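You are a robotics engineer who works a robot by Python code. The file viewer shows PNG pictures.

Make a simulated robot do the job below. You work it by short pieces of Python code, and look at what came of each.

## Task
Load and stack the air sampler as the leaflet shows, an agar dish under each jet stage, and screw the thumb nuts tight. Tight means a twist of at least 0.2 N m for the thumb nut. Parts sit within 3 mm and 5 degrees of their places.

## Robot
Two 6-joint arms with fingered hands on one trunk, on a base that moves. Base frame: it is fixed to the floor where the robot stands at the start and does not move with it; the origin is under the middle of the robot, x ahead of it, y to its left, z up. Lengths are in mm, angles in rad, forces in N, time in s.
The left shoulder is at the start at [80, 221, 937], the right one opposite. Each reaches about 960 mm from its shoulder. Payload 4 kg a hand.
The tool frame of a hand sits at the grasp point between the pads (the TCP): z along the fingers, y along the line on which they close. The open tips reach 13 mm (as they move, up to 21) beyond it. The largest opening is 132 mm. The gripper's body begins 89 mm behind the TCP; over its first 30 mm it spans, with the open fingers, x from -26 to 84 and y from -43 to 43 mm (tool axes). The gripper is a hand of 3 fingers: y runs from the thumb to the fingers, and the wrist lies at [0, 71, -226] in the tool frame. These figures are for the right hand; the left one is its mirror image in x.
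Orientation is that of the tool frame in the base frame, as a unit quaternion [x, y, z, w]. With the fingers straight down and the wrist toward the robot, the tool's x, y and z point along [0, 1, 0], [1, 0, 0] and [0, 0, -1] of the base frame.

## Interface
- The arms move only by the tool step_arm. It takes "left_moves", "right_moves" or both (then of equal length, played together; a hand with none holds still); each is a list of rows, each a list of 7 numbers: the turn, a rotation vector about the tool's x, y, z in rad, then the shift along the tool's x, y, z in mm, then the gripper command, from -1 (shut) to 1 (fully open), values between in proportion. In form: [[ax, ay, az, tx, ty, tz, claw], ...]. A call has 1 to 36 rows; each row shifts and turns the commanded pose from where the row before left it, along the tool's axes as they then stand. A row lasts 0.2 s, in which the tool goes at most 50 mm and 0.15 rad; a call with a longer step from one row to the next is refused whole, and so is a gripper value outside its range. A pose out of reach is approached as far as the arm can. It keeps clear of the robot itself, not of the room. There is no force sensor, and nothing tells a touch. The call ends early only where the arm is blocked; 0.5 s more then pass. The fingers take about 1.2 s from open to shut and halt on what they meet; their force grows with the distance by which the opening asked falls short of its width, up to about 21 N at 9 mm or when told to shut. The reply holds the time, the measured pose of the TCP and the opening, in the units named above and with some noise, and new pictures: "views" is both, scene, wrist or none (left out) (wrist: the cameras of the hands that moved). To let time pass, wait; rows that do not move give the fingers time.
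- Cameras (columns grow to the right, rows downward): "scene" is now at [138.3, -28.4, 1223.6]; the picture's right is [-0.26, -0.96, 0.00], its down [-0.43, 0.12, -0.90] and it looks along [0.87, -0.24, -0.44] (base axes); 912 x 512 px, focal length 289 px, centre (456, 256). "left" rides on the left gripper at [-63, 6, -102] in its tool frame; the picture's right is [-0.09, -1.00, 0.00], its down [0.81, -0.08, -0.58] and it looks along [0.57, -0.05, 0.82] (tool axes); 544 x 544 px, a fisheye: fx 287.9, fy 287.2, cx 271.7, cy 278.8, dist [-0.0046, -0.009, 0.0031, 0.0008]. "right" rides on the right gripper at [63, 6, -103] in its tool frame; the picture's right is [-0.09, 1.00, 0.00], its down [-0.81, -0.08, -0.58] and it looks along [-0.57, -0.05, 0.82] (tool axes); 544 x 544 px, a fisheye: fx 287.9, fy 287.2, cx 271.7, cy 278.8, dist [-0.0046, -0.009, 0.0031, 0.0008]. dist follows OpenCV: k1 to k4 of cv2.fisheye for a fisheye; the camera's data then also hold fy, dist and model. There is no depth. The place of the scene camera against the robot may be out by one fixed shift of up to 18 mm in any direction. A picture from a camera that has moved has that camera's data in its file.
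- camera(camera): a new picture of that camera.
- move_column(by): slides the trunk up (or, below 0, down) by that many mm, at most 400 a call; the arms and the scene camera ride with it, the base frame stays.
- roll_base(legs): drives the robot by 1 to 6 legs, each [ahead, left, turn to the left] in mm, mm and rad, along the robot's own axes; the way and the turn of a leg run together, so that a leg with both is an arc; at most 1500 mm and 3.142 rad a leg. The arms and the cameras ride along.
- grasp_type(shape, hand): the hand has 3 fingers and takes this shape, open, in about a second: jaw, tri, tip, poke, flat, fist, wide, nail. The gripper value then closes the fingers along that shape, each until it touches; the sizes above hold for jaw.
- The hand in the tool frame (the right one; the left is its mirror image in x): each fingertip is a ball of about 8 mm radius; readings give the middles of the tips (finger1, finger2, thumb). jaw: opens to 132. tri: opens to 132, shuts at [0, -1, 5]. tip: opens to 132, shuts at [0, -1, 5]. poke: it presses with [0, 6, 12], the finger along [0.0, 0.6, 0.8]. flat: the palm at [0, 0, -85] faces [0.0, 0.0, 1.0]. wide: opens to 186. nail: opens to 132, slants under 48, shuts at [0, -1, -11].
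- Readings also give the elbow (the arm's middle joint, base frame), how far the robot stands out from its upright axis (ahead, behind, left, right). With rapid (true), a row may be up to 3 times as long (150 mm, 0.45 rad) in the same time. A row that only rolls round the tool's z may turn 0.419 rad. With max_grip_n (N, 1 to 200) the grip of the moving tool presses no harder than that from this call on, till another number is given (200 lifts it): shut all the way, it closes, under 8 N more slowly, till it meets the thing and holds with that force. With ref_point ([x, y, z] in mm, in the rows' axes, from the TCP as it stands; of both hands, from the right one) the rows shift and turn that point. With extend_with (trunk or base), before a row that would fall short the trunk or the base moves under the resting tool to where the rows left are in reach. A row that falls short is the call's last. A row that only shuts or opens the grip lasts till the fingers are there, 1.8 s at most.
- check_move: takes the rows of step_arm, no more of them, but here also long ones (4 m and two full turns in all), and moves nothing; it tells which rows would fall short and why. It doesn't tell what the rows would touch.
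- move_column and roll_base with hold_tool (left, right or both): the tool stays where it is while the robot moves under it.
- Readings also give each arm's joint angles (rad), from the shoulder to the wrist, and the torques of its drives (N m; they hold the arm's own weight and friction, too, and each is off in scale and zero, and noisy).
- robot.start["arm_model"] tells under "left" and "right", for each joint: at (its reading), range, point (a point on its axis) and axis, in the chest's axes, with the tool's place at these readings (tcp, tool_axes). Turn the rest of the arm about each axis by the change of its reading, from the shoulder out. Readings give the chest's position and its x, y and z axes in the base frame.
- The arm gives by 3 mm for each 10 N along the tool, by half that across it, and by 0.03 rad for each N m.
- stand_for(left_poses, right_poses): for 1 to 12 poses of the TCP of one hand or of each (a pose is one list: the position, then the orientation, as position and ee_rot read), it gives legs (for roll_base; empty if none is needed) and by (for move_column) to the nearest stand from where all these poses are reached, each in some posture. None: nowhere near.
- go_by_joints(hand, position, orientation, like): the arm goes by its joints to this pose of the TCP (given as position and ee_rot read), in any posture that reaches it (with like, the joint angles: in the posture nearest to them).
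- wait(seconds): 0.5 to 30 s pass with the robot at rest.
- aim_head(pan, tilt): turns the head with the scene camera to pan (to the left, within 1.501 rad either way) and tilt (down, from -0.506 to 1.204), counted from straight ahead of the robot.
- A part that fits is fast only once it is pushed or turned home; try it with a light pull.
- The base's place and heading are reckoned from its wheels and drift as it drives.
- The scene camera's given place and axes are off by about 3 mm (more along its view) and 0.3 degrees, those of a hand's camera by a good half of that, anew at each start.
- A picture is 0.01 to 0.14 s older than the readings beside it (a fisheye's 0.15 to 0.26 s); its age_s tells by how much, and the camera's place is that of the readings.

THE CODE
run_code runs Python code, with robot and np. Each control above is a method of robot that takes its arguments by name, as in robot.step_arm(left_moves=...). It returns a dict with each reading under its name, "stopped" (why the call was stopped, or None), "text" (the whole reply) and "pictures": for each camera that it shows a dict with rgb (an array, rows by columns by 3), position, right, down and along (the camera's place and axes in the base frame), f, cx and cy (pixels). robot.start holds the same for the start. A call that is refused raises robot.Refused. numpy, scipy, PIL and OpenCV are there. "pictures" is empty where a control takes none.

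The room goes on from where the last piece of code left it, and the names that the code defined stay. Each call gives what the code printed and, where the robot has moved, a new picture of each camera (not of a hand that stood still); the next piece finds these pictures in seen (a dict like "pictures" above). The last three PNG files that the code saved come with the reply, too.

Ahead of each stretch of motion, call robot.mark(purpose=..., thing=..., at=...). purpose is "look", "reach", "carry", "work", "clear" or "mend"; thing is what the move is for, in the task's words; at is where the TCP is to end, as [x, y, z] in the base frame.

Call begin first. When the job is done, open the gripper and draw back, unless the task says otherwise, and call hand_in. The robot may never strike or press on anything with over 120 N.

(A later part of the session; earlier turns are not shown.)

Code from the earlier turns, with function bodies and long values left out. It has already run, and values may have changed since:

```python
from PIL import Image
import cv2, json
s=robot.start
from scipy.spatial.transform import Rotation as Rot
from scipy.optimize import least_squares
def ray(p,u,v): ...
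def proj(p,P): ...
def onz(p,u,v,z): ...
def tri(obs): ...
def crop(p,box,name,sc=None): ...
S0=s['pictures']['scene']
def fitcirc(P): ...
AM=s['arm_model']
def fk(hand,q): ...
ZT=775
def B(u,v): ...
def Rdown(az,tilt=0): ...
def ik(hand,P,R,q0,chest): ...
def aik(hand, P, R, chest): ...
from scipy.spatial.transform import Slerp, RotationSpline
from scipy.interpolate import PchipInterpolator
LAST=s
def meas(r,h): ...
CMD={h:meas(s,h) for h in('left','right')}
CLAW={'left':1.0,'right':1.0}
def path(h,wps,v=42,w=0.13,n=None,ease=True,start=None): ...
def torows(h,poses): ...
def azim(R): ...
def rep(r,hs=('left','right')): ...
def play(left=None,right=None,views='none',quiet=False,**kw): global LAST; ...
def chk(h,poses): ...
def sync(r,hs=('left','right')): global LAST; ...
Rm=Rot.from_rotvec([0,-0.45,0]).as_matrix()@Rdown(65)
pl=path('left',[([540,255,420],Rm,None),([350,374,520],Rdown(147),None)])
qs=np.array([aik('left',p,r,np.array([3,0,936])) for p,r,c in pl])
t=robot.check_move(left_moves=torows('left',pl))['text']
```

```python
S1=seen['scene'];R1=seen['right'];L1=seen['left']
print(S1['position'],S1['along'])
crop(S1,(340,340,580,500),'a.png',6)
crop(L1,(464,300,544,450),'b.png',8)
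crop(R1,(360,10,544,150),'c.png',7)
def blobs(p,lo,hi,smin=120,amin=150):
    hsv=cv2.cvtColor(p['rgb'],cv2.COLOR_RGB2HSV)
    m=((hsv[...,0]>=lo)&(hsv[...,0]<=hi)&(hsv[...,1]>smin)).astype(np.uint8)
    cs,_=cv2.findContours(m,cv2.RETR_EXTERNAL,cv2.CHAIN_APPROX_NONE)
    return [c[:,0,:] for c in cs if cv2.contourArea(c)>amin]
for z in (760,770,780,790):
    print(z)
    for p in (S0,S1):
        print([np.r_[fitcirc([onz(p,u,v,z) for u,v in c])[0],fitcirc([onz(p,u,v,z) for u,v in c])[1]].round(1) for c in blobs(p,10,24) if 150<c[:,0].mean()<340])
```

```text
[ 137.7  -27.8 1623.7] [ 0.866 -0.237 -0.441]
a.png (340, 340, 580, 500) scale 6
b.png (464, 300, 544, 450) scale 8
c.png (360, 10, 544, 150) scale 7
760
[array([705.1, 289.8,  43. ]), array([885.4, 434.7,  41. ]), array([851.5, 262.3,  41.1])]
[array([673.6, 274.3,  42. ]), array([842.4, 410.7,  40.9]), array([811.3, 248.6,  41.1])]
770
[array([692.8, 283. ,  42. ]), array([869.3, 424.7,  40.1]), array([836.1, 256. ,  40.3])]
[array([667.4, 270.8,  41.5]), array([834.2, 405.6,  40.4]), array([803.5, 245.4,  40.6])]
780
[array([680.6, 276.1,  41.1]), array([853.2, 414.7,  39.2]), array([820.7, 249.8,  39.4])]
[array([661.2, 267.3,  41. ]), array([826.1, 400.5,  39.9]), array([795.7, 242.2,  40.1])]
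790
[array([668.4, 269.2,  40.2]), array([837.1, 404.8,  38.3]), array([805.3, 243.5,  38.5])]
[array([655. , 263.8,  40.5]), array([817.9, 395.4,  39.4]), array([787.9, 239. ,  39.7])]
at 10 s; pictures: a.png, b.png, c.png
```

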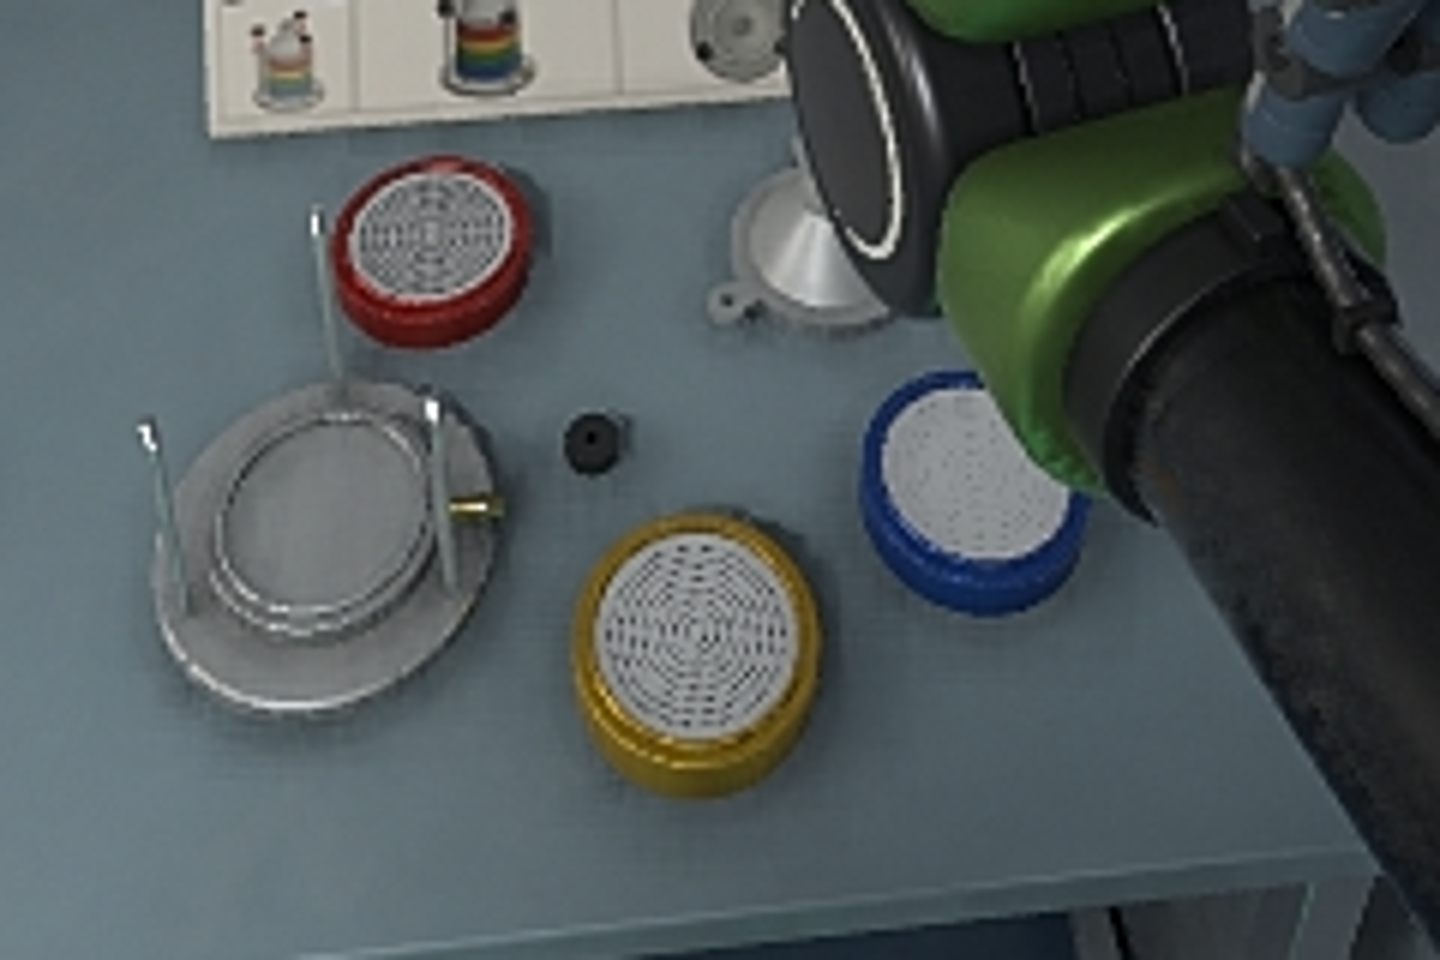

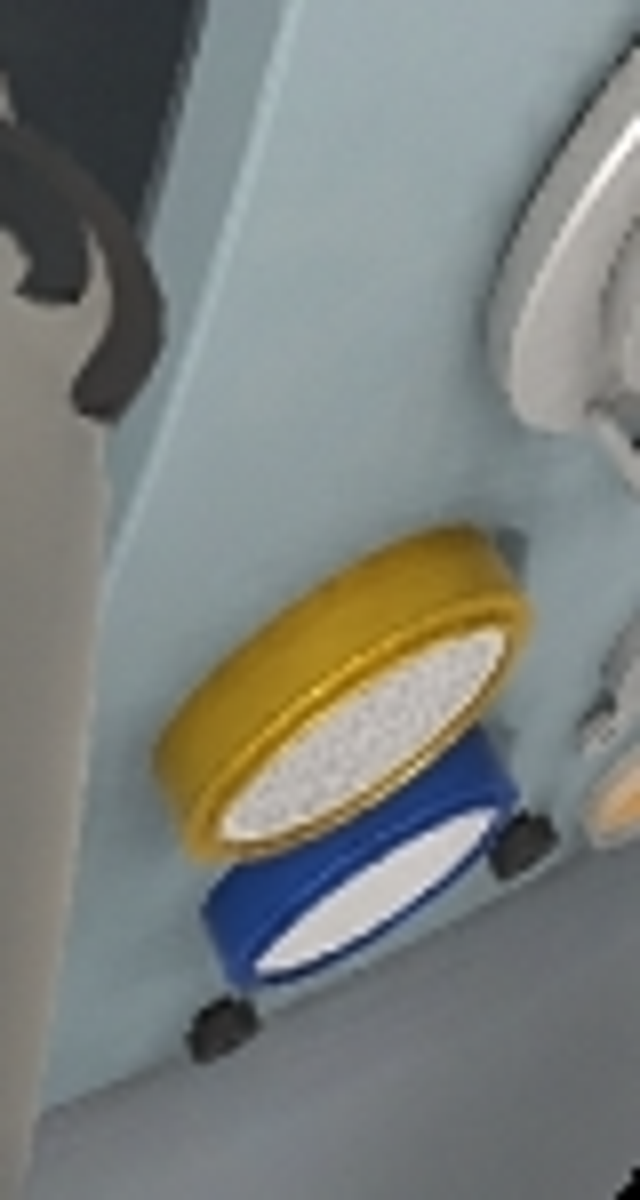

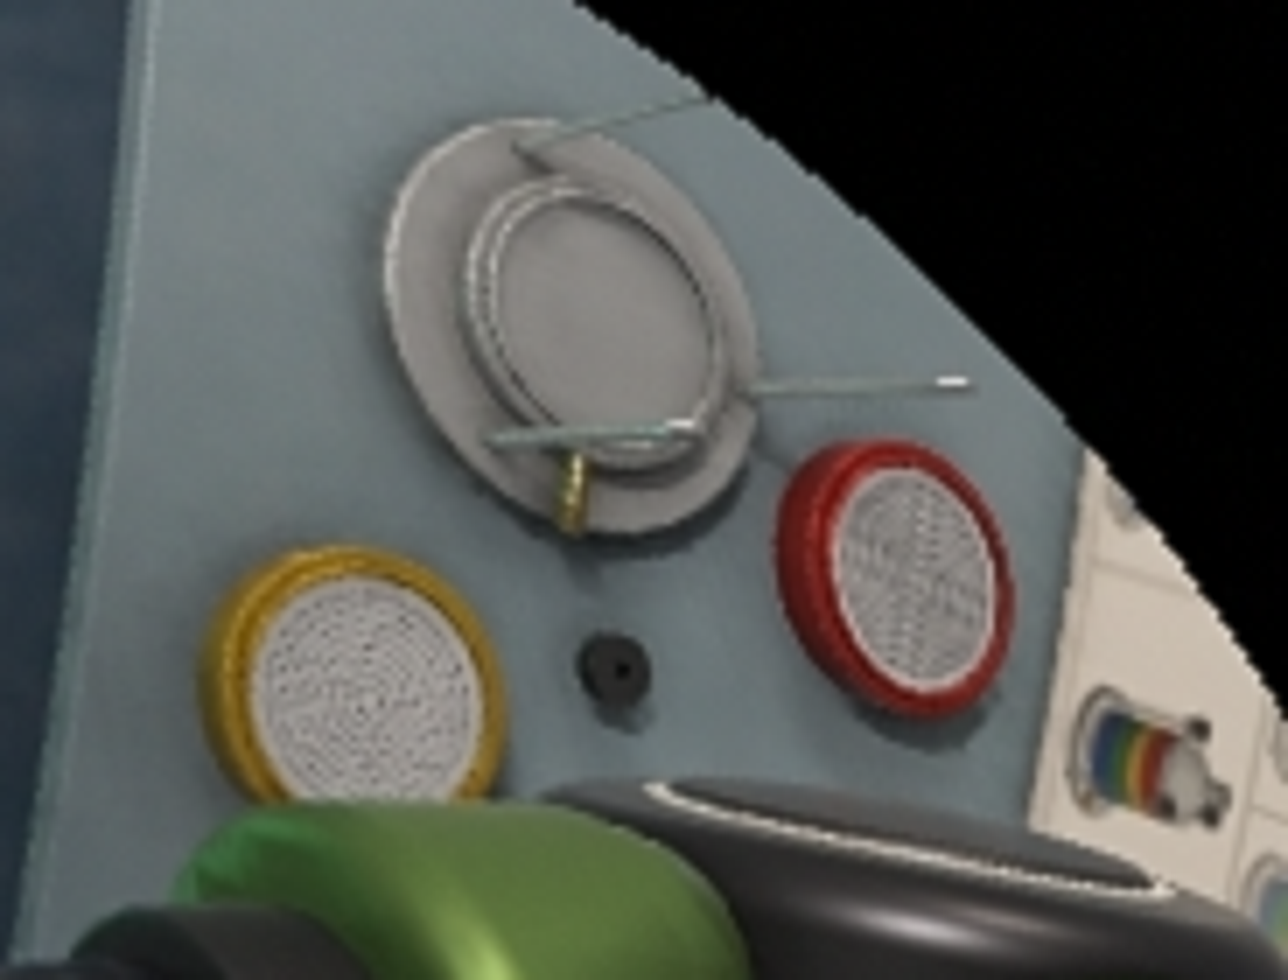

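```python
def C(box,sc): return lambda u,v:(box[0]+u/sc-.5,box[1]+v/sc-.5)
B1=C((340,340),6);Rr=C((360,10),7);Ll=C((464,300),8)
for n,a,b,c in [('nut',(690,493),(591,437),(622,668)),('rodLfoot',(170,637),(186,612),(520,148)),('rodRfoot',(507,618),(452,596),(490,441)),('rodBfoot',(373,452),(338,385),(750,389)),('rodLtop',(95,312),(144,420),None),('rodRtop',(476,292),(431,398),(700,424)),('rodBtop',(346,168),(316,207),(972,382)),('red',(497,325),(433,235),(915,580)),('yel',(820,645),(696,636),(365,700)),('lug',(857,396),(727,302),None),('leafL',(237,280),(210,140),None),('basec',(348,542),(328,515),(602,315))]:
    X,e=tri([(S0,*B(*a)),(S1,*B1(*b))]);print(n,X.round(1),e, '' if c is None else (onz(R1,*Rr(*c),X[2])-X).round(1))
print('blue',onz(S1,*B1(975,473),818))
for n,uv in [('nut2',(222,1030)),('nut3',(523,845)),('blue',(375,890)),('yel',(362,735)),('dish4',(630,790))]:
    print(n,[onz(L1,*Ll(*uv),z).round() for z in (790,800,815)])
print('leg',onz(S1,*B1(1340,880),765),onz(S0,630,362,792),onz(S0,520,232,792))
# wall / leg feet from the left camera
print('feet',onz(L1,386,277,0),onz(L1,490,250,0),'wall',onz(L1,330,315,0),onz(L1,440,286,0))
```

```text
nut [ 702.4 -128.4  820.9] [array([-0.6,  0. ]), array([ 0.4, -0. ])] [ 8.8 -0.9  0. ]
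rodLfoot [670.   67.4 816.7] [array([-1. ,  0.2]), array([ 0.7, -0.3])] [ 7.8 -1.7  0. ]
rodRfoot [640.4 -50.  823.9] [array([-0.5,  0.1]), array([ 0.4, -0.1])] [13.5 -3.   0. ]
rodBfoot [765.5  -8.4 820.6] [array([-0.4,  0. ]), array([ 0.3, -0.1])] [ 5.8 -1.   0. ]
rodLtop [669.4  68.7 950. ] [array([-0.6,  0.1]), array([ 0.4, -0.2])] 
rodRtop [645.  -50.1 953.3] [array([-0.8,  0.1]), array([ 0.6, -0.1])] [ 8.7 -0.9  0. ]
rodBtop [763.9 -11.  949.7] [array([-1.1,  0.1]), array([ 0.8, -0.2])] [5.  1.9 0. ]
red [834.9 -67.3 833.9] [array([-0.4,  0. ]), array([ 0.3, -0. ])] [ 8.3 -2.5  0. ]
yel [ 590.1 -151.8  830.2] [array([-0.4, -0. ]), array([0.3, 0. ])] [ 9.8 -2.4  0. ]
lug [ 766.3 -217.1  813.2] [array([-0.3, -0. ]), array([0.2, 0. ])] 
leafL [966.5  53.1 805.6] [array([-0.5,  0.1]), array([ 0.3, -0.1])] 
basec [687.9   1.9 833. ] [array([-0.2,  0. ]), array([ 0.1, -0. ])] [9.4 0.5 0. ]
blue [ 636.367 -305.637  818.   ]
nut2 [array([ 638., -525.,  790.]), array([ 627., -484.,  800.]), array([ 610., -422.,  815.])]
nut3 [array([ 779., -499.,  790.]), array([ 762., -459.,  800.]), array([ 736., -399.,  815.])]
blue [array([ 691., -439.,  790.]), array([ 678., -401.,  800.]), array([ 658., -345.,  815.])]
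yel [array([ 646., -260.,  790.]), array([ 634., -230.,  800.]), array([ 617., -185.,  815.])]
dish4 [array([ 843., -518.,  790.]), array([ 823., -477.,  800.]), array([ 793., -416.,  815.])]
leg [ 456.875 -400.752  765.   ] [ 446.465 -462.759  792.   ] [1128.266 -569.238  792.   ]
feet [ 510.267 -440.759    0.   ] [1099.338 -561.46     0.   ] wall [ 193.777 -529.865    0.   ] [ 771.875 -640.269    0.   ]
at 10 s; pictures: none, as the robot has not moved
```

```python
def aik(hand,P,R,chest):
    w=np.array(P)+R@np.array([0,71,-226.])-chest
    sh=np.array([76.7,220.85 if hand=='left' else -220.85,0.4]);d=w-sh
    az=np.arctan2(d[1],d[0]);r=np.hypot(d[0],d[1]);L=np.hypot(r,d[2]);a,b=376.9,344.1
    if L>a+b-3 or L<200: return np.full(7,9.)
    el=np.pi-np.arccos((a*a+b*b-L*L)/(2*a*b));up=np.arctan2(r,-d[2])-np.arccos((a*a+L*L-b*b)/(2*a*L))
    q=np.array([az if hand=='left' else -az,up-0.104,0,el+0.104+0.107,0,0,0])
    _,R4,_=fk(hand,q);Rz=RZ[hand]
    e=Rot.from_matrix((R4@Rz.T).T@R@Rz.T).as_euler('ZYZ')
    q[4],q[5],q[6]=e[0],-e[1],e[2]
    if hand=='right':
        q[4]*=SG[0];q[6]*=SG[1]
    return q
RZ={h:fk(h,np.zeros(7))[1] for h in('left','right')}
print(np.array(AM['right']['axis']));SG=[1,1]
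for h in('left','right'):
    q=aik(h,[740,0,800],Rdown(150),np.array([200,0,1336]));print(q,fk(h,q)[0]+[200,0,1336],azim(fk(h,q)[1]))
req=[('right','blue',[635,-302,815],150),('right','blueH',[635,-302,920],150),('right','green',[985,-455,815],150),('right','yel',[598,-154,815],190),('right','yelH',[598,-154,900],190),('right','red',[843,-69,815],190),('right','s',[697,0,830],193),('right','sH',[697,0,1050],193),('right','n2',[610,-430,808],130),('right','n2H',[610,-430,900],130),('left','d1H',[655,260,930],145),('left','d2',[815,390,810],145),('left','s',[697,0,830],145),('left','sH',[697,0,1000],145)]
for st in [(290,-90,400),(240,-90,400),(270,-90,470)]:
    print(st);ch=np.array([st[0]+3,st[1],937+st[2]])
    for h,n,P,a in req: print(' ',n,aik(h,P,Rdown(a),ch).round(2))
```

```text
[[ 0.003  0.    -1.   ]
 [ 0.061 -0.998  0.   ]
 [ 0.     0.     0.   ]
 [ 0.061 -0.998  0.   ]
 [-0.439 -0.027  0.898]
 [ 0.022 -1.    -0.019]
 [-0.638  0.    -0.77 ]]
[-0.432  0.171  0.     1.659  0.066 -1.131  3.044] [741.463  -0.191 800.664] 150.00838056408725
[-0.568  0.262  0.     1.536  0.613 -1.453  2.085] [673.589 105.779 800.213] 275.0555832012514
(290, -90, 400)
  blue [-0.21 -0.46  0.    2.3   0.46 -1.31  2.41]
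  blueH [-0.21 -0.34  0.    2.55  0.45 -1.65  2.57]
  green [ 0.19  0.52  0.    1.18  0.24 -1.04  2.76]
  yel [-0.74 -0.44  0.    2.29  0.37 -1.25  2.57]
  yelH [-0.74 -0.35  0.    2.5   0.35 -1.52  2.67]
  red [-0.52  0.23  0.    1.62  0.23 -1.19  2.79]
  s [-0.85  0.06  0.    1.89  0.39 -1.36  2.55]
  sH [-0.85  0.39  0.    2.19  0.42 -1.95  2.8 ]
  n2 [ 0.32 -0.47  0.    2.29  0.37 -1.22  2.57]
  n2H [ 0.32 -0.38  0.    2.52  0.35 -1.51  2.68]
  d1H [ 0.64 -0.1   0.    2.38  0.71 -1.92  2.27]
  d2 [ 0.66  0.3   0.    1.51  0.66 -1.56  1.95]
  s [-0.32 -0.23  0.    2.18  0.19 -1.27  2.86]
  sH [-0.32  0.05  0.    2.48  0.19 -1.85  2.97]
(240, -90, 400)
  blue [-0.17 -0.31  0.    2.2   0.44 -1.34  2.46]
  blueH [-0.17 -0.19  0.    2.43  0.43 -1.66  2.61]
  green [ 0.18  0.7   0.    0.88  0.28 -0.92  2.7 ]
  yel [-0.61 -0.33  0.    2.21  0.29 -1.24  2.71]
  yelH [-0.61 -0.24  0.    2.41  0.27 -1.52  2.79]
  red [-0.47  0.35  0.    1.45  0.21 -1.13  2.82]
  s [-0.76  0.14  0.    1.78  0.35 -1.31  2.62]
  sH [-0.76  0.45  0.    2.07  0.35 -1.88  2.83]
  n2 [ 0.26 -0.33  0.    2.2   0.4  -1.28  2.53]
  n2H [ 0.26 -0.24  0.    2.41  0.38 -1.56  2.65]
  d1H [ 0.55  0.    0.    2.27  0.67 -1.87  2.32]
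  d2 [ 0.6   0.42  0.    1.34  0.65 -1.49  1.96]
  s [-0.28 -0.1   0.    2.06  0.22 -1.29  2.82]
  sH [-0.28  0.16  0.    2.34  0.22 -1.82  2.94]
(270, -90, 470)
  blue [-0.2  -0.42  0.    2.07  0.49 -1.14  2.33]
  blueH [-0.2  -0.37  0.    2.35  0.44 -1.43  2.48]
  green [ 0.19  0.62  0.    0.81  0.31 -0.78  2.66]
  yel [-0.68 -0.41  0.    2.07  0.37 -1.05  2.55]
  yelH [-0.68 -0.39  0.    2.3   0.33 -1.29  2.65]
  red [-0.5   0.27  0.    1.36  0.25 -0.97  2.75]
  s [-0.81  0.06  0.    1.68  0.4  -1.15  2.5 ]
  sH [-0.81  0.28  0.    2.09  0.37 -1.74  2.74]
  n2 [ 0.29 -0.43  0.    2.06  0.42 -1.06  2.46]
  n2H [ 0.29 -0.4   0.    2.31  0.38 -1.31  2.58]
  d1H [ 0.6  -0.16  0.    2.21  0.66 -1.72  2.14]
  d2 [ 0.63  0.34  0.    1.24  0.67 -1.37  1.83]
  s [-0.3  -0.21  0.    1.96  0.23 -1.08  2.8 ]
  sH [-0.3  -0.05  0.    2.33  0.2  -1.6   2.91]
at 10 s; pictures: none, as the robot has not moved
```

```python
SG=[-1,-1]
Pt=[405,-212,935];Rt=Rdown(160)
q=aik('right',Pt,Rt,np.array([3,0,1337]));print(q,fk('right',q)[0]+[3,0,1337],azim(fk('right',q)[1]))
robot.mark(purpose='reach',thing='blue jet stage',at=Pt)
try:
    r=robot.go_by_joints(hand='right',position=Pt,orientation=[float(x) for x in Rot.from_matrix(Rt).as_quat()],like=[float(x) for x in q])
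    print(r['text']);LAST=r;CMD['right']=(np.array(Pt,float),Rt)
except robot.Refused as e: print('refused',e)
```

```text
[-0.127 -0.155  0.     2.453 -0.301 -1.65  -2.791] [ 406.349 -212.137  935.775] 160.01297584414425
time: 18.5
left_position: [350.6, 374.9, 918.1]
left_ee_rot: [-0.476, 0.88, 0.0, -0.003]
left_width: 132.0
left_shape: jaw
left_fingertips: [[-12.5, 73.8, 5.1], [12.2, 74.2, 5.8], [0.0, -74.9, 3.7]]
left_joint angles: [0.74, -0.11, 0.0, 2.361, 0.728, -1.939, 2.204]
left_joint torques: [-0.17, 5.94, -0.01, 7.5, 0.55, 0.42, 0.11]
left_elbow: [75.8, 218.1, 959.9]
right_position: [404.0, -212.2, 934.6]
right_ee_rot: [-0.572, 0.82, -0.001, 0.0]
right_width: 132.1
right_shape: jaw
right_fingertips: [[11.8, 73.3, 4.7], [-12.5, 73.1, 4.9], [-0.2, -75.6, 3.9]]
right_joint angles: [-0.129, -0.155, 0.0, 2.459, -0.305, -1.658, -2.789]
right_joint torques: [-1.96, 5.2, 0.68, 5.62, -0.19, 0.39, -0.09]
right_elbow: [57.2, -224.6, 960.7]
trunk travel left (down, up): [-589.0, 251.0]
robot x, y, heading: [1.3, 0.5, 0.002]
stands out: [489.0, 290.0, 477.0, 301.0]
chest position: [1.2, -0.2, 1337.1]
chest axes: [[1.0, 0.0, -0.0012], [0.0, 1.0, -0.0003], [0.0012, 0.0003, 1.0]]
head pan, tilt: [-0.267, 0.454]
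at 19 s; pictures: scene, right
```

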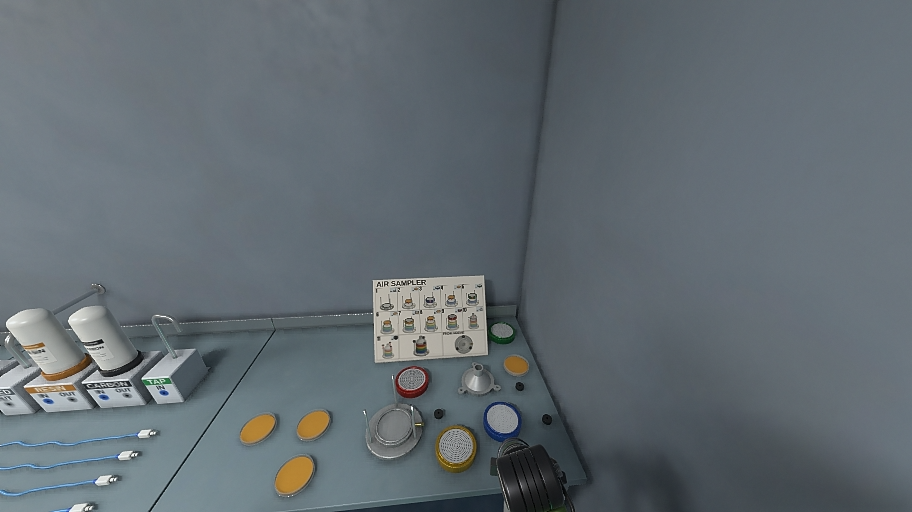

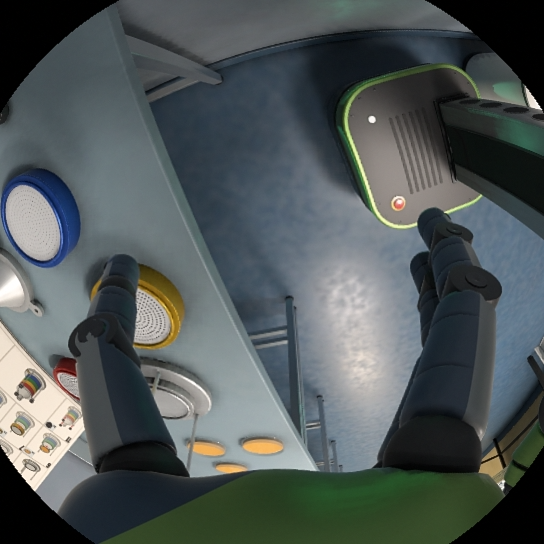

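```python
S2=seen['scene'];R2=seen['right']
for n,uv,z in [('green',(502,329.5),832),('d4',(515.5,364),812),('n3',(520,385),818),('n2',(547,418),818),('blue',(502.5,418.5),832),('cone',(479,380),812)]:
    print(n,onz(S2,*uv,z).round())
robot.mark(purpose='reach',thing='agar dish',at=[581,285,918])
r=robot.roll_base(legs=[[230,-90,0]]);print(r['text']);sync(r)
r=robot.aim_head(pan=0.05,tilt=1.05);sync(r)
```

```text
green [ 984. -456.  832.]
d4 [ 820. -439.  812.]
n3 [ 729. -410.  818.]
n2 [ 602. -435.  818.]
blue [ 626. -302.  832.]
cone [ 788. -288.  812.]
time: 21.1
left_position: [576.5, 282.8, 918.8]
left_ee_rot: [-0.472, 0.881, 0.001, -0.001]
left_width: 132.0
left_shape: jaw
left_fingertips: [[-12.5, 73.8, 5.1], [12.2, 74.2, 5.8], [0.0, -74.9, 3.7]]
left_joint angles: [0.74, -0.11, 0.0, 2.361, 0.73, -1.941, 2.206]
left_joint torques: [-1.39, 6.27, 0.5, 6.56, 0.52, 0.55, 0.21]
left_elbow: [302.0, 126.6, 955.7]
right_position: [626.4, -306.6, 935.4]
right_ee_rot: [-0.57, 0.822, -0.001, 0.0]
right_width: 132.1
right_shape: jaw
right_fingertips: [[11.8, 73.3, 4.7], [-12.5, 73.1, 4.9], [-0.2, -75.6, 3.9]]
right_joint angles: [-0.129, -0.155, 0.0, 2.459, -0.305, -1.658, -2.789]
right_joint torques: [-1.6, 5.6, 0.5, 4.95, -0.12, 0.56, -0.09]
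right_elbow: [281.3, -317.6, 958.6]
trunk travel left (down, up): [-589.0, 251.0]
robot x, y, heading: [224.9, -89.3, -0.003]
stands out: [488.0, 290.0, 477.0, 301.0]
chest position: [224.0, -91.1, 1336.2]
chest axes: [[1.0, -0.0068, -0.0007], [0.0068, 1.0, -0.0004], [0.0007, 0.0004, 1.0]]
head pan, tilt: [-0.267, 0.454]
at 22 s; pictures: scene, right, left
```

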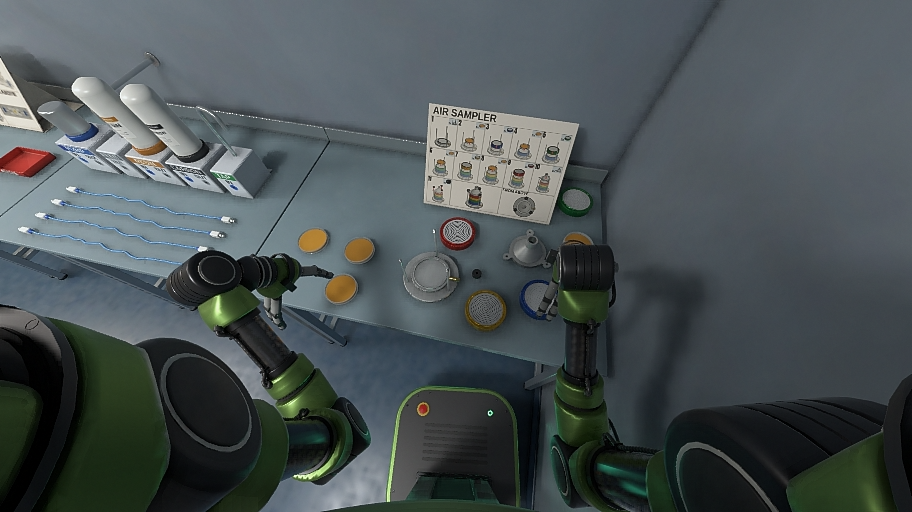

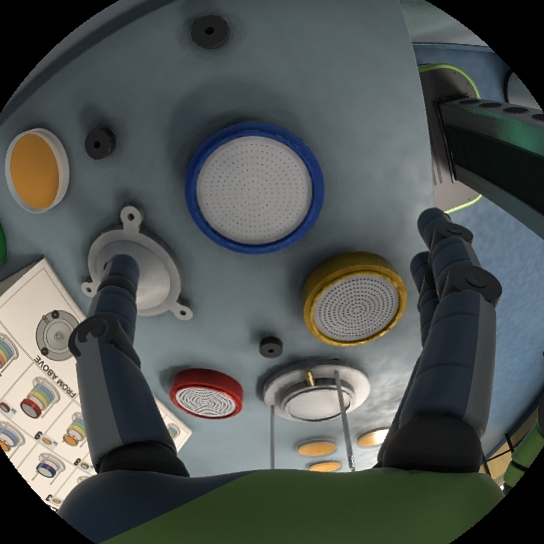

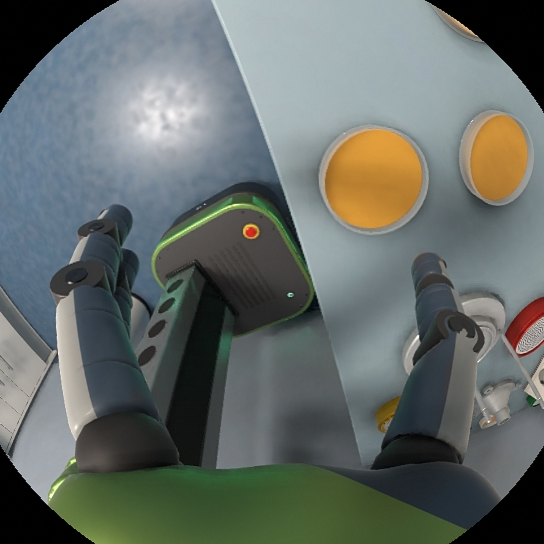

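```python
S3=seen['scene'];R3=seen['right'];L3=seen['left']
print(L3['position'],R3['position'])
crop(L3,(305,95,544,250),'a.png',6)
crop(R3,(170,105,340,270),'b.png',7)
crop(R3,(240,240,420,480),'c.png',5)
```

```text
[ 607.5  337.4 1021.4] [ 596.9 -362.4 1036. ]
a.png (305, 95, 544, 250) scale 6
b.png (170, 105, 340, 270) scale 7
c.png (240, 240, 420, 480) scale 5
at 22 s; pictures: a.png, b.png, c.png
```

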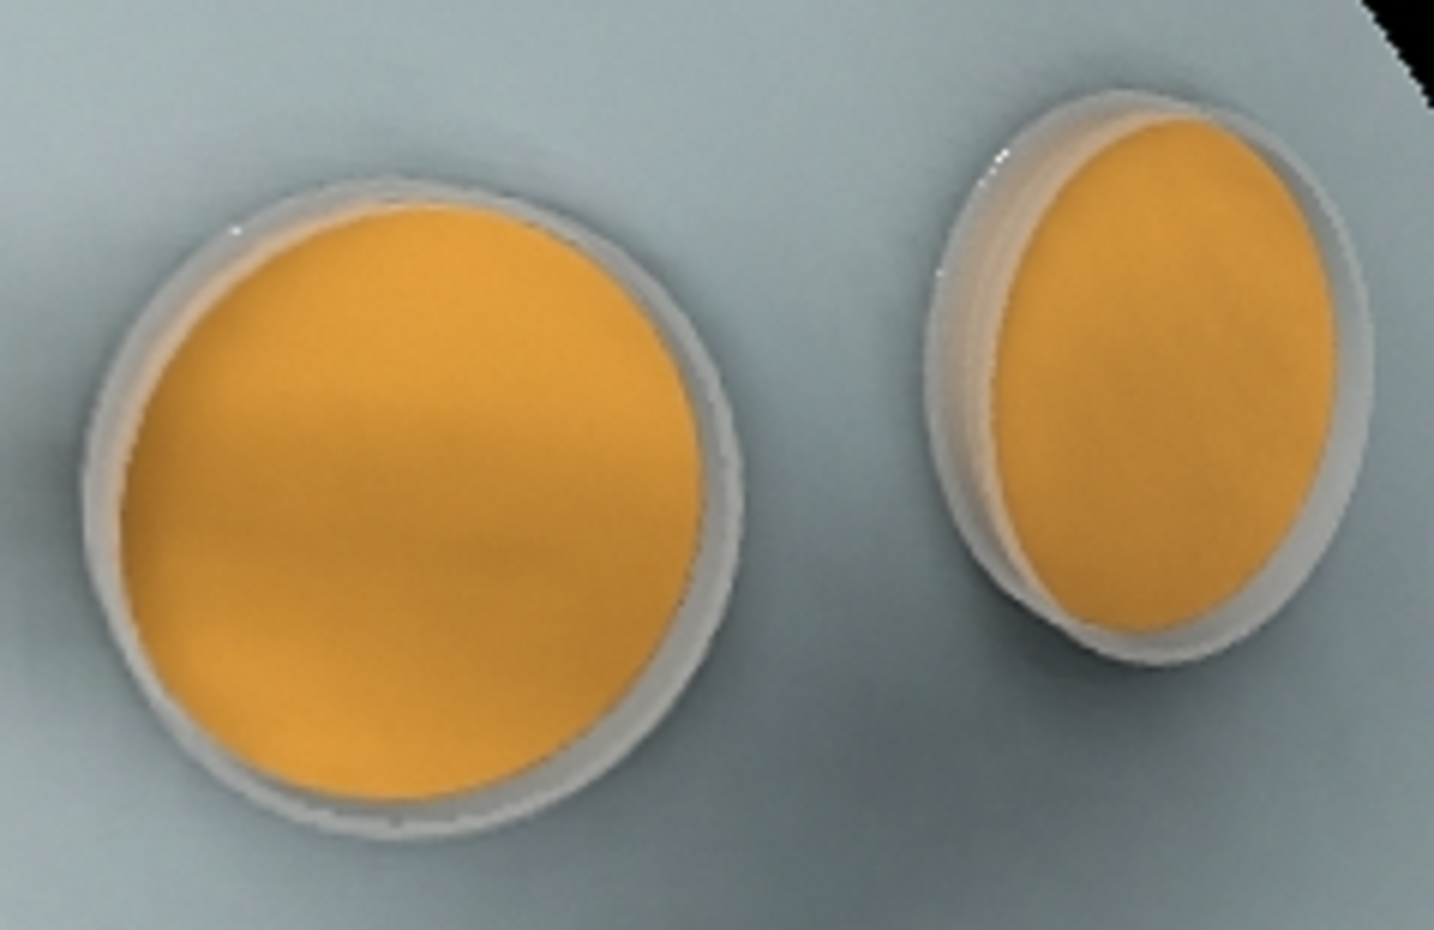

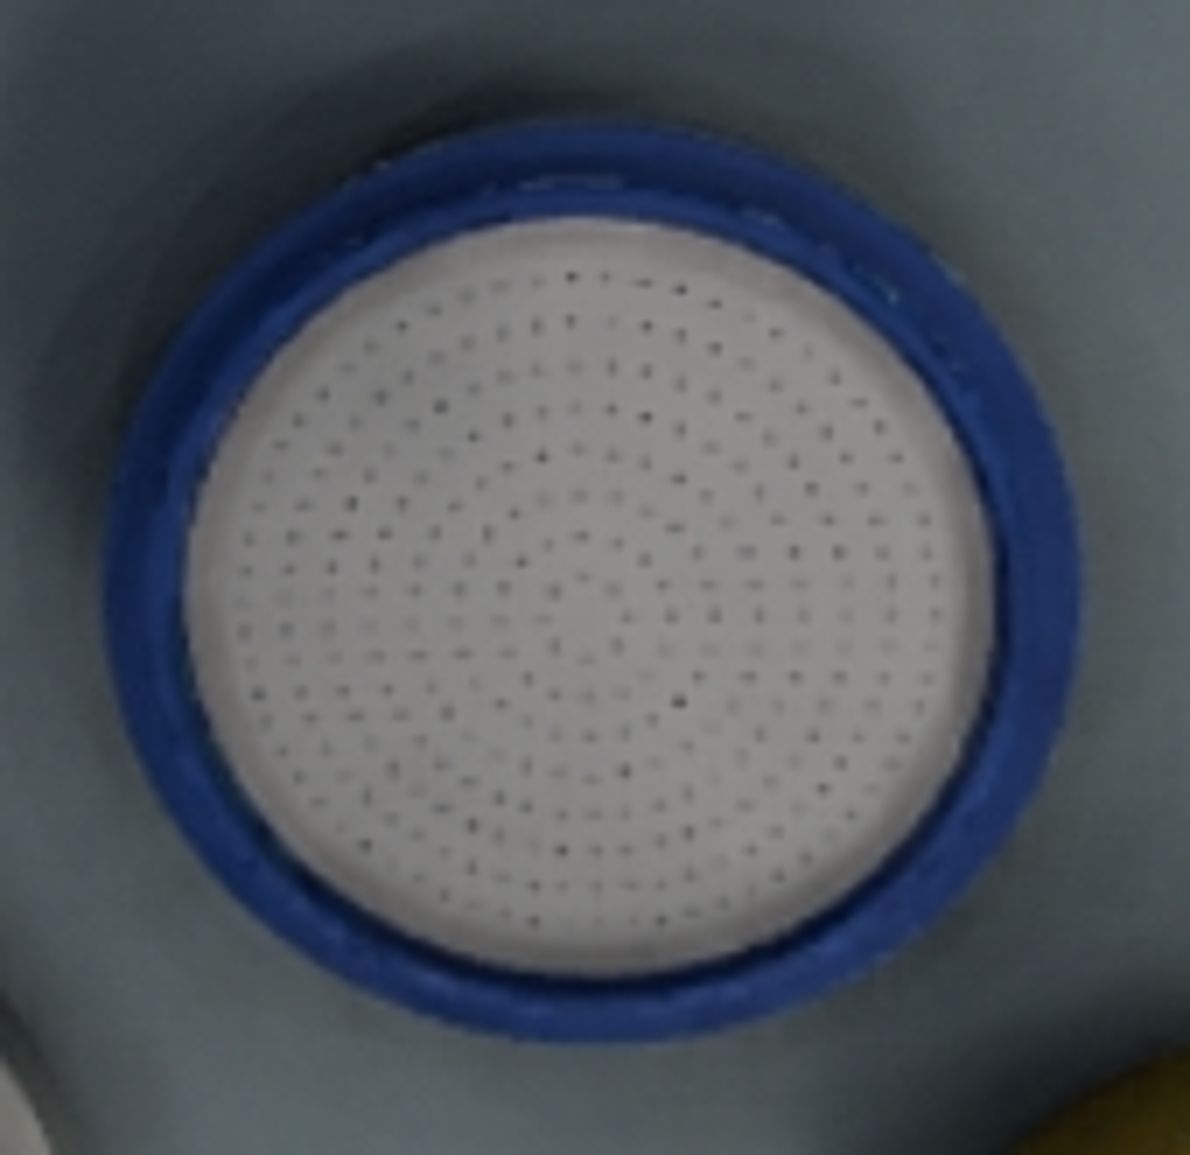

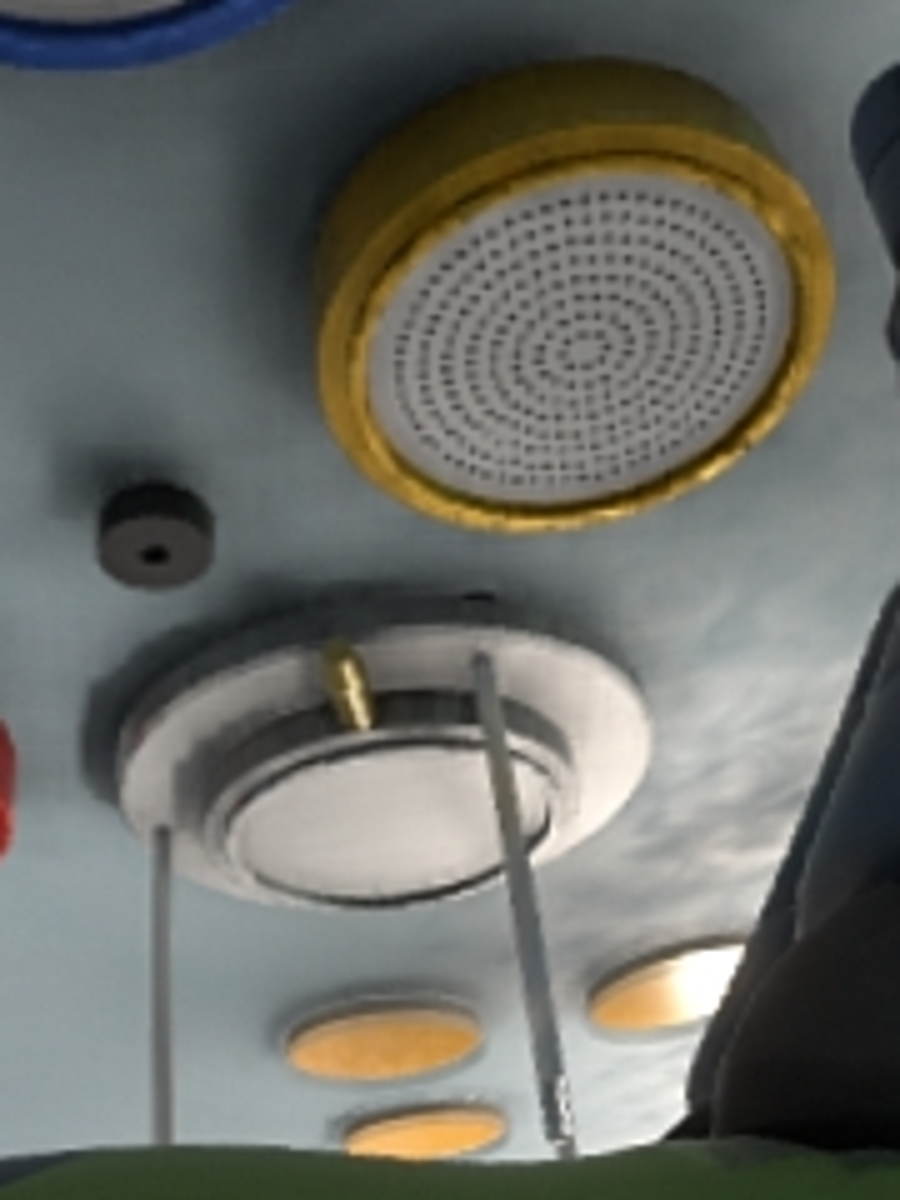

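```python
from scipy.ndimage import map_coordinates, gaussian_filter1d
def circ(c,r,a):
    a=np.asarray(a);return np.c_[c[0]+r*np.cos(a),c[1]+r*np.sin(a),np.full(len(a),c[2])]
def chan(p,kind):
    f=p['rgb'].astype(float)
    if kind=='gray': return f.mean(2)
    if kind=='rb': return f[...,0]-f[...,2]
    if kind=='br': return f[...,2]-f[...,0]
    if kind=='gr': return f[...,1]-(f[...,0]+f[...,2])/2
    if kind=='rg': return f[...,0]-f[...,1]
    if kind=='sat': return 255*(f.max(2)-f.min(2))/(f.max(2)+10)
def edges(p,c,r,kind='gray',sign=0,win=3,arcs=((0,360),),step=4,thr=2):
    """sign=+1: brighter outside"""
    I=chan(p,kind);out=[]
    a=np.radians(np.concatenate([np.arange(x,y,step) for x,y in arcs]))
    U=proj(p,circ(c,r,a));T=proj(p,circ(c,r,a+.01))-U;O=proj(p,circ(c,r+1,a))-U
    N=np.c_[T[:,1],-T[:,0]];N/=np.linalg.norm(N,axis=1)[:,None];N*=np.sign((N*O).sum(1))[:,None]
    s_=np.arange(-win-1,win+1.01,.2)
    for u,n in zip(U,N):
        t=np.array([-n[1],n[0]])
        v=np.mean([map_coordinates(I,[(u+k*t)[1]+s_*n[1],(u+k*t)[0]+s_*n[0]],order=3,prefilter=False,mode='nearest') for k in(-1,0,1)],0)
        g=np.gradient(v,.2);g=np.abs(g) if sign==0 else g*sign
        g=g[5:-5];i=np.argmax(g)
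        if 0<i<len(g)-1 and g[i]>thr:
            d=.5*(g[i-1]-g[i+1])/(g[i-1]-2*g[i]+g[i+1]-1e-9);out.append(u+(s_[5:-5][i]+d*.2)*n)
    return np.array(out)
def rays(p,U): return np.array([ray(p,u,v) for u,v in U])
def fit3(obs,c,r,fixz=False,fixr=False):
    D=[(np.array(p['position']),rays(p,U)) for p,U in obs]
    def un(x):
        return np.array([x[0],x[1],c[2] if fixz else x[2]]),(r if fixr else x[3])
    def res(x):
        cc,rr=un(x);o=[]
        for O,d in D:
            P=O+d*((cc[2]-O[2])/d[:,2])[:,None];o.append((np.linalg.norm(P[:,:2]-cc[:2],axis=1)-rr)*200/(O[2]-cc[2]))
        return np.concatenate(o)
    o=least_squares(res,[*c,r],loss='cauchy',f_scale=.4);cc,rr=un(o.x)
    return cc,rr,float(np.median(np.abs(o.fun)))
def cfit(ps,c,r,fixz=False,fixr=False,wins=(6,3,2),arcs=None,**kw):
    c=np.array(c,float)
    for w in wins:
        obs=[(p,edges(p,c,r,win=w,arcs=(arcs[i] if arcs else((0,360),)),**kw)) for i,p in enumerate(ps)]
        c,r,e=fit3([o for o in obs if len(o[1])],c,r,fixz,fixr)
    print('circle',c.round(2),'r %.2f'%r,'res %.2f'%e,[len(o[1]) for o in obs]);return c,r
def show(p,box,name,circles=(),pts=(),sc=None,gain=1,lines=()):
    w=box[2]-box[0];h=box[3]-box[1];sc=sc or max(1,int(1100/max(w,h)))
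    a=np.clip(p['rgb'].astype(float)*gain,0,255).astype(np.uint8)
    im=np.array(Image.fromarray(a).crop(box).resize((w*sc,h*sc),Image.BICUBIC))
    f=lambda U:((U+.5-box[:2])*sc-.5)
    cols=[(255,0,0),(0,255,0),(0,255,255),(255,0,255),(255,255,0)]
    for i,(c,r) in enumerate(circles):
        for u in f(proj(p,circ(c,r,np.radians(np.arange(0,360,5))))): cv2.circle(im,(int(round(u[0])),int(round(u[1]))),1,cols[i%5],-1)
    for P in pts:
        u=f(proj(p,P))[0];cv2.drawMarker(im,(int(round(u[0])),int(round(u[1]))),(255,0,255),cv2.MARKER_CROSS,12,1)
    for A,Bq in lines:
        for u in f(proj(p,np.linspace(A,Bq,25))): cv2.circle(im,(int(round(u[0])),int(round(u[1]))),1,(255,0,0),-1)
    Image.fromarray(im).save(name);print(name,box,'scale',sc)
def around(p,c,r,m=10):
    U=proj(p,np.vstack([circ(c,r,np.linspace(0,6.3,30))]));return (int(max(0,U[:,0].min()-m)),int(max(0,U[:,1].min()-m)),int(min(p['rgb'].shape[1],U[:,0].max()+m)),int(min(p['rgb'].shape[0],U[:,1].max()+m)))
c=onz(L3,373.5,178.5,810);print(c)
d1,ra=cfit([L3],c,39,fixz=True,kind='rb',sign=-1)
d3,_=cfit([L3],onz(L3,499,157,810),39,fixz=True,kind='rb',sign=-1)
cb,rb=cfit([R3],onz(R3,253.5,192.5,828),44,fixz=True,kind='br',sign=1)
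print(tri([(R3,253.6,192.8),(R2,30,217)]))
print('yel',tri([(R3,240+584/5-.5,240+348/5-.5),(R2,150,317)]))
```

```text
[650.803 252.977 810.   ]
circle [651.57 250.68 810.  ] r 41.23 res 0.22 [90]
circle [780.19 225.73 810.  ] r 39.20 res 0.48 [76]
circle [ 638.4  -308.54  828.  ] r 43.97 res 0.12 [76]
(array([ 638.039, -309.542,  821.025]), [array([-0.1, -4. ]), array([0.3, 2.9])])
yel (array([ 602.221, -132.67 ,  799.708]), [array([0.1, 1.6]), array([-0.1, -1.5])])
at 22 s; pictures: none, as the robot has not moved
```

```python
def cl(w): return w/66.-1
robot.mark(purpose='reach',thing='agar dish',at=[651.5,251,862])
r=play(left=path('left',[([651.5,251,862],Rdown(145),cl(106))]))
print(r['left_fingertips'])
def cam(h):
    r=robot.camera(camera=h);return r['pictures'][h]
import time;time.sleep(0.4)
L4=cam('left')
cA,rA=cfit([L3,L4],d1,41,kind='rb',sign=-1,wins=(8,4,2))
show(L4,around(L4,cA,50),'a.png',[(cA,rA)])
```

```text
left P [650.3 251.1 863.4] az 145.3 err [-1.2  0.1  1.4] [-0.002 -0.001  0.005] w 108.2 q [ 0.52 -0.08  0.    2.14  0.62 -1.69  2.22]
t 24.5 stopped None chest [223.9, -91.2, 1335.2]
[[-11.7, 60.7, 5.9], [12.5, 60.8, 5.9], [-0.5, -61.3, 4.7]]
circle [651.52 250.45 811.33] r 41.09 res 0.24 [90, 90]
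a.png (177, 115, 368, 293) scale 5
at 24 s; pictures: scene, left, a.png
```

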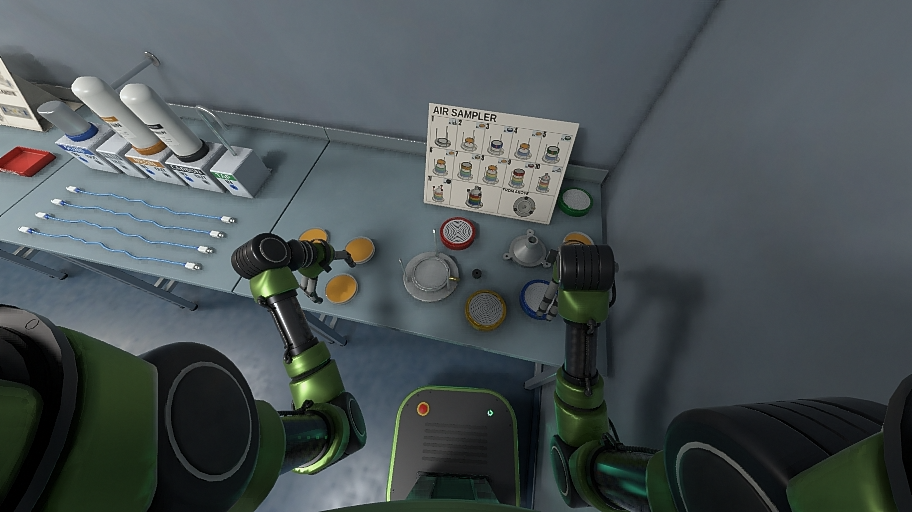

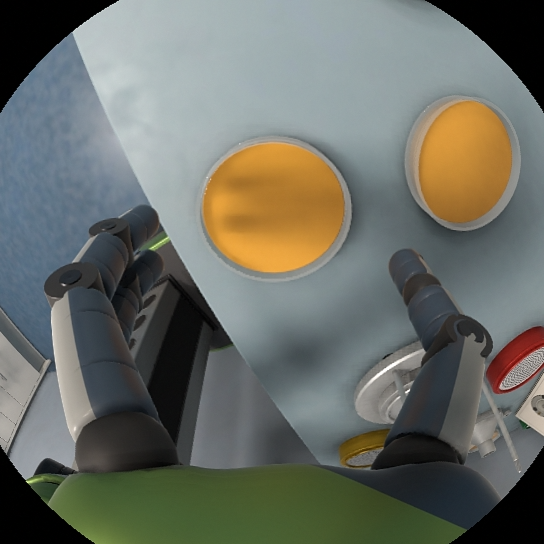

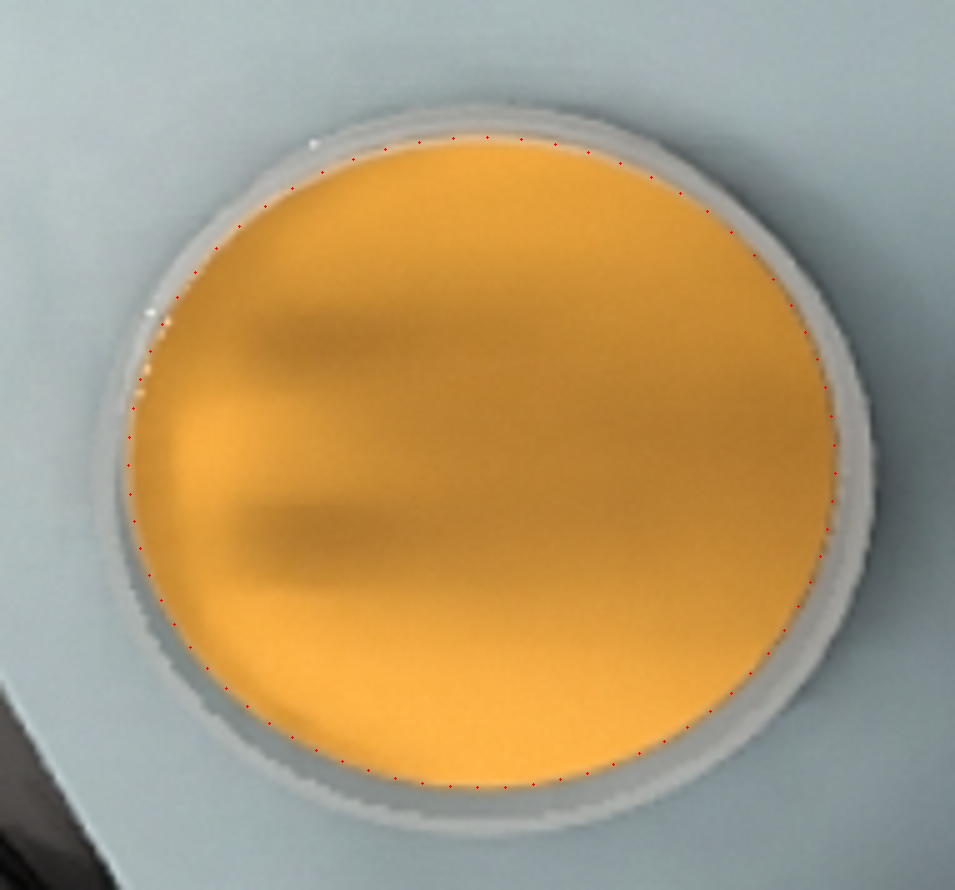

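```python
def camaz(p,c): 
    d=np.array(p['position'])-c;return np.degrees(np.arctan2(d[1],d[0]))
def far(p,c,h=80): a=camaz(p,c)+180;return((a-h,a+h),)
def near(p,c,h=60): a=camaz(p,c);return((a-h,a+h),)
for c0 in (cA,np.array([778,226,811.])):
    ps=[L3,L4]
    cf,rf=cfit(ps,c0,41,kind='rb',sign=-1,arcs=[far(p,c0) for p in ps],wins=(6,3,2))
    ct,rt=cfit(ps,[cf[0],cf[1],817],44,kind='gray',sign=-1,arcs=[far(p,c0,100) for p in ps],wins=(4,3,2))
    cb_,rb_=cfit(ps,[cf[0],cf[1],803],44,kind='gray',sign=-1,arcs=[near(p,c0,70) for p in ps],wins=(4,3,2),thr=1)
show(L3,around(L3,cf,55),'a.png',[(ct,rt),(cb_,rb_),(cf,rf)])
show(L4,around(L4,cf,55),'b.png',[(ct,rt),(cb_,rb_),(cf,rf)])
```

```text
circle [651.24 250.14 809.76] r 41.62 res 0.20 [40, 41]
circle [651.54 250.33 817.21] r 44.05 res 0.29 [50, 47]
circle [651.26 250.14 800.61] r 44.10 res 0.26 [35, 33]
circle [777.78 226.58 809.86] r 41.71 res 0.18 [40, 40]
circle [775.9  228.   819.94] r 43.29 res 0.22 [50, 50]
circle [778.99 225.61 801.01] r 44.37 res 0.23 [35, 35]
a.png (442, 89, 544, 223) scale 8
b.png (381, 67, 533, 249) scale 6
at 24 s; pictures: a.png, b.png
```

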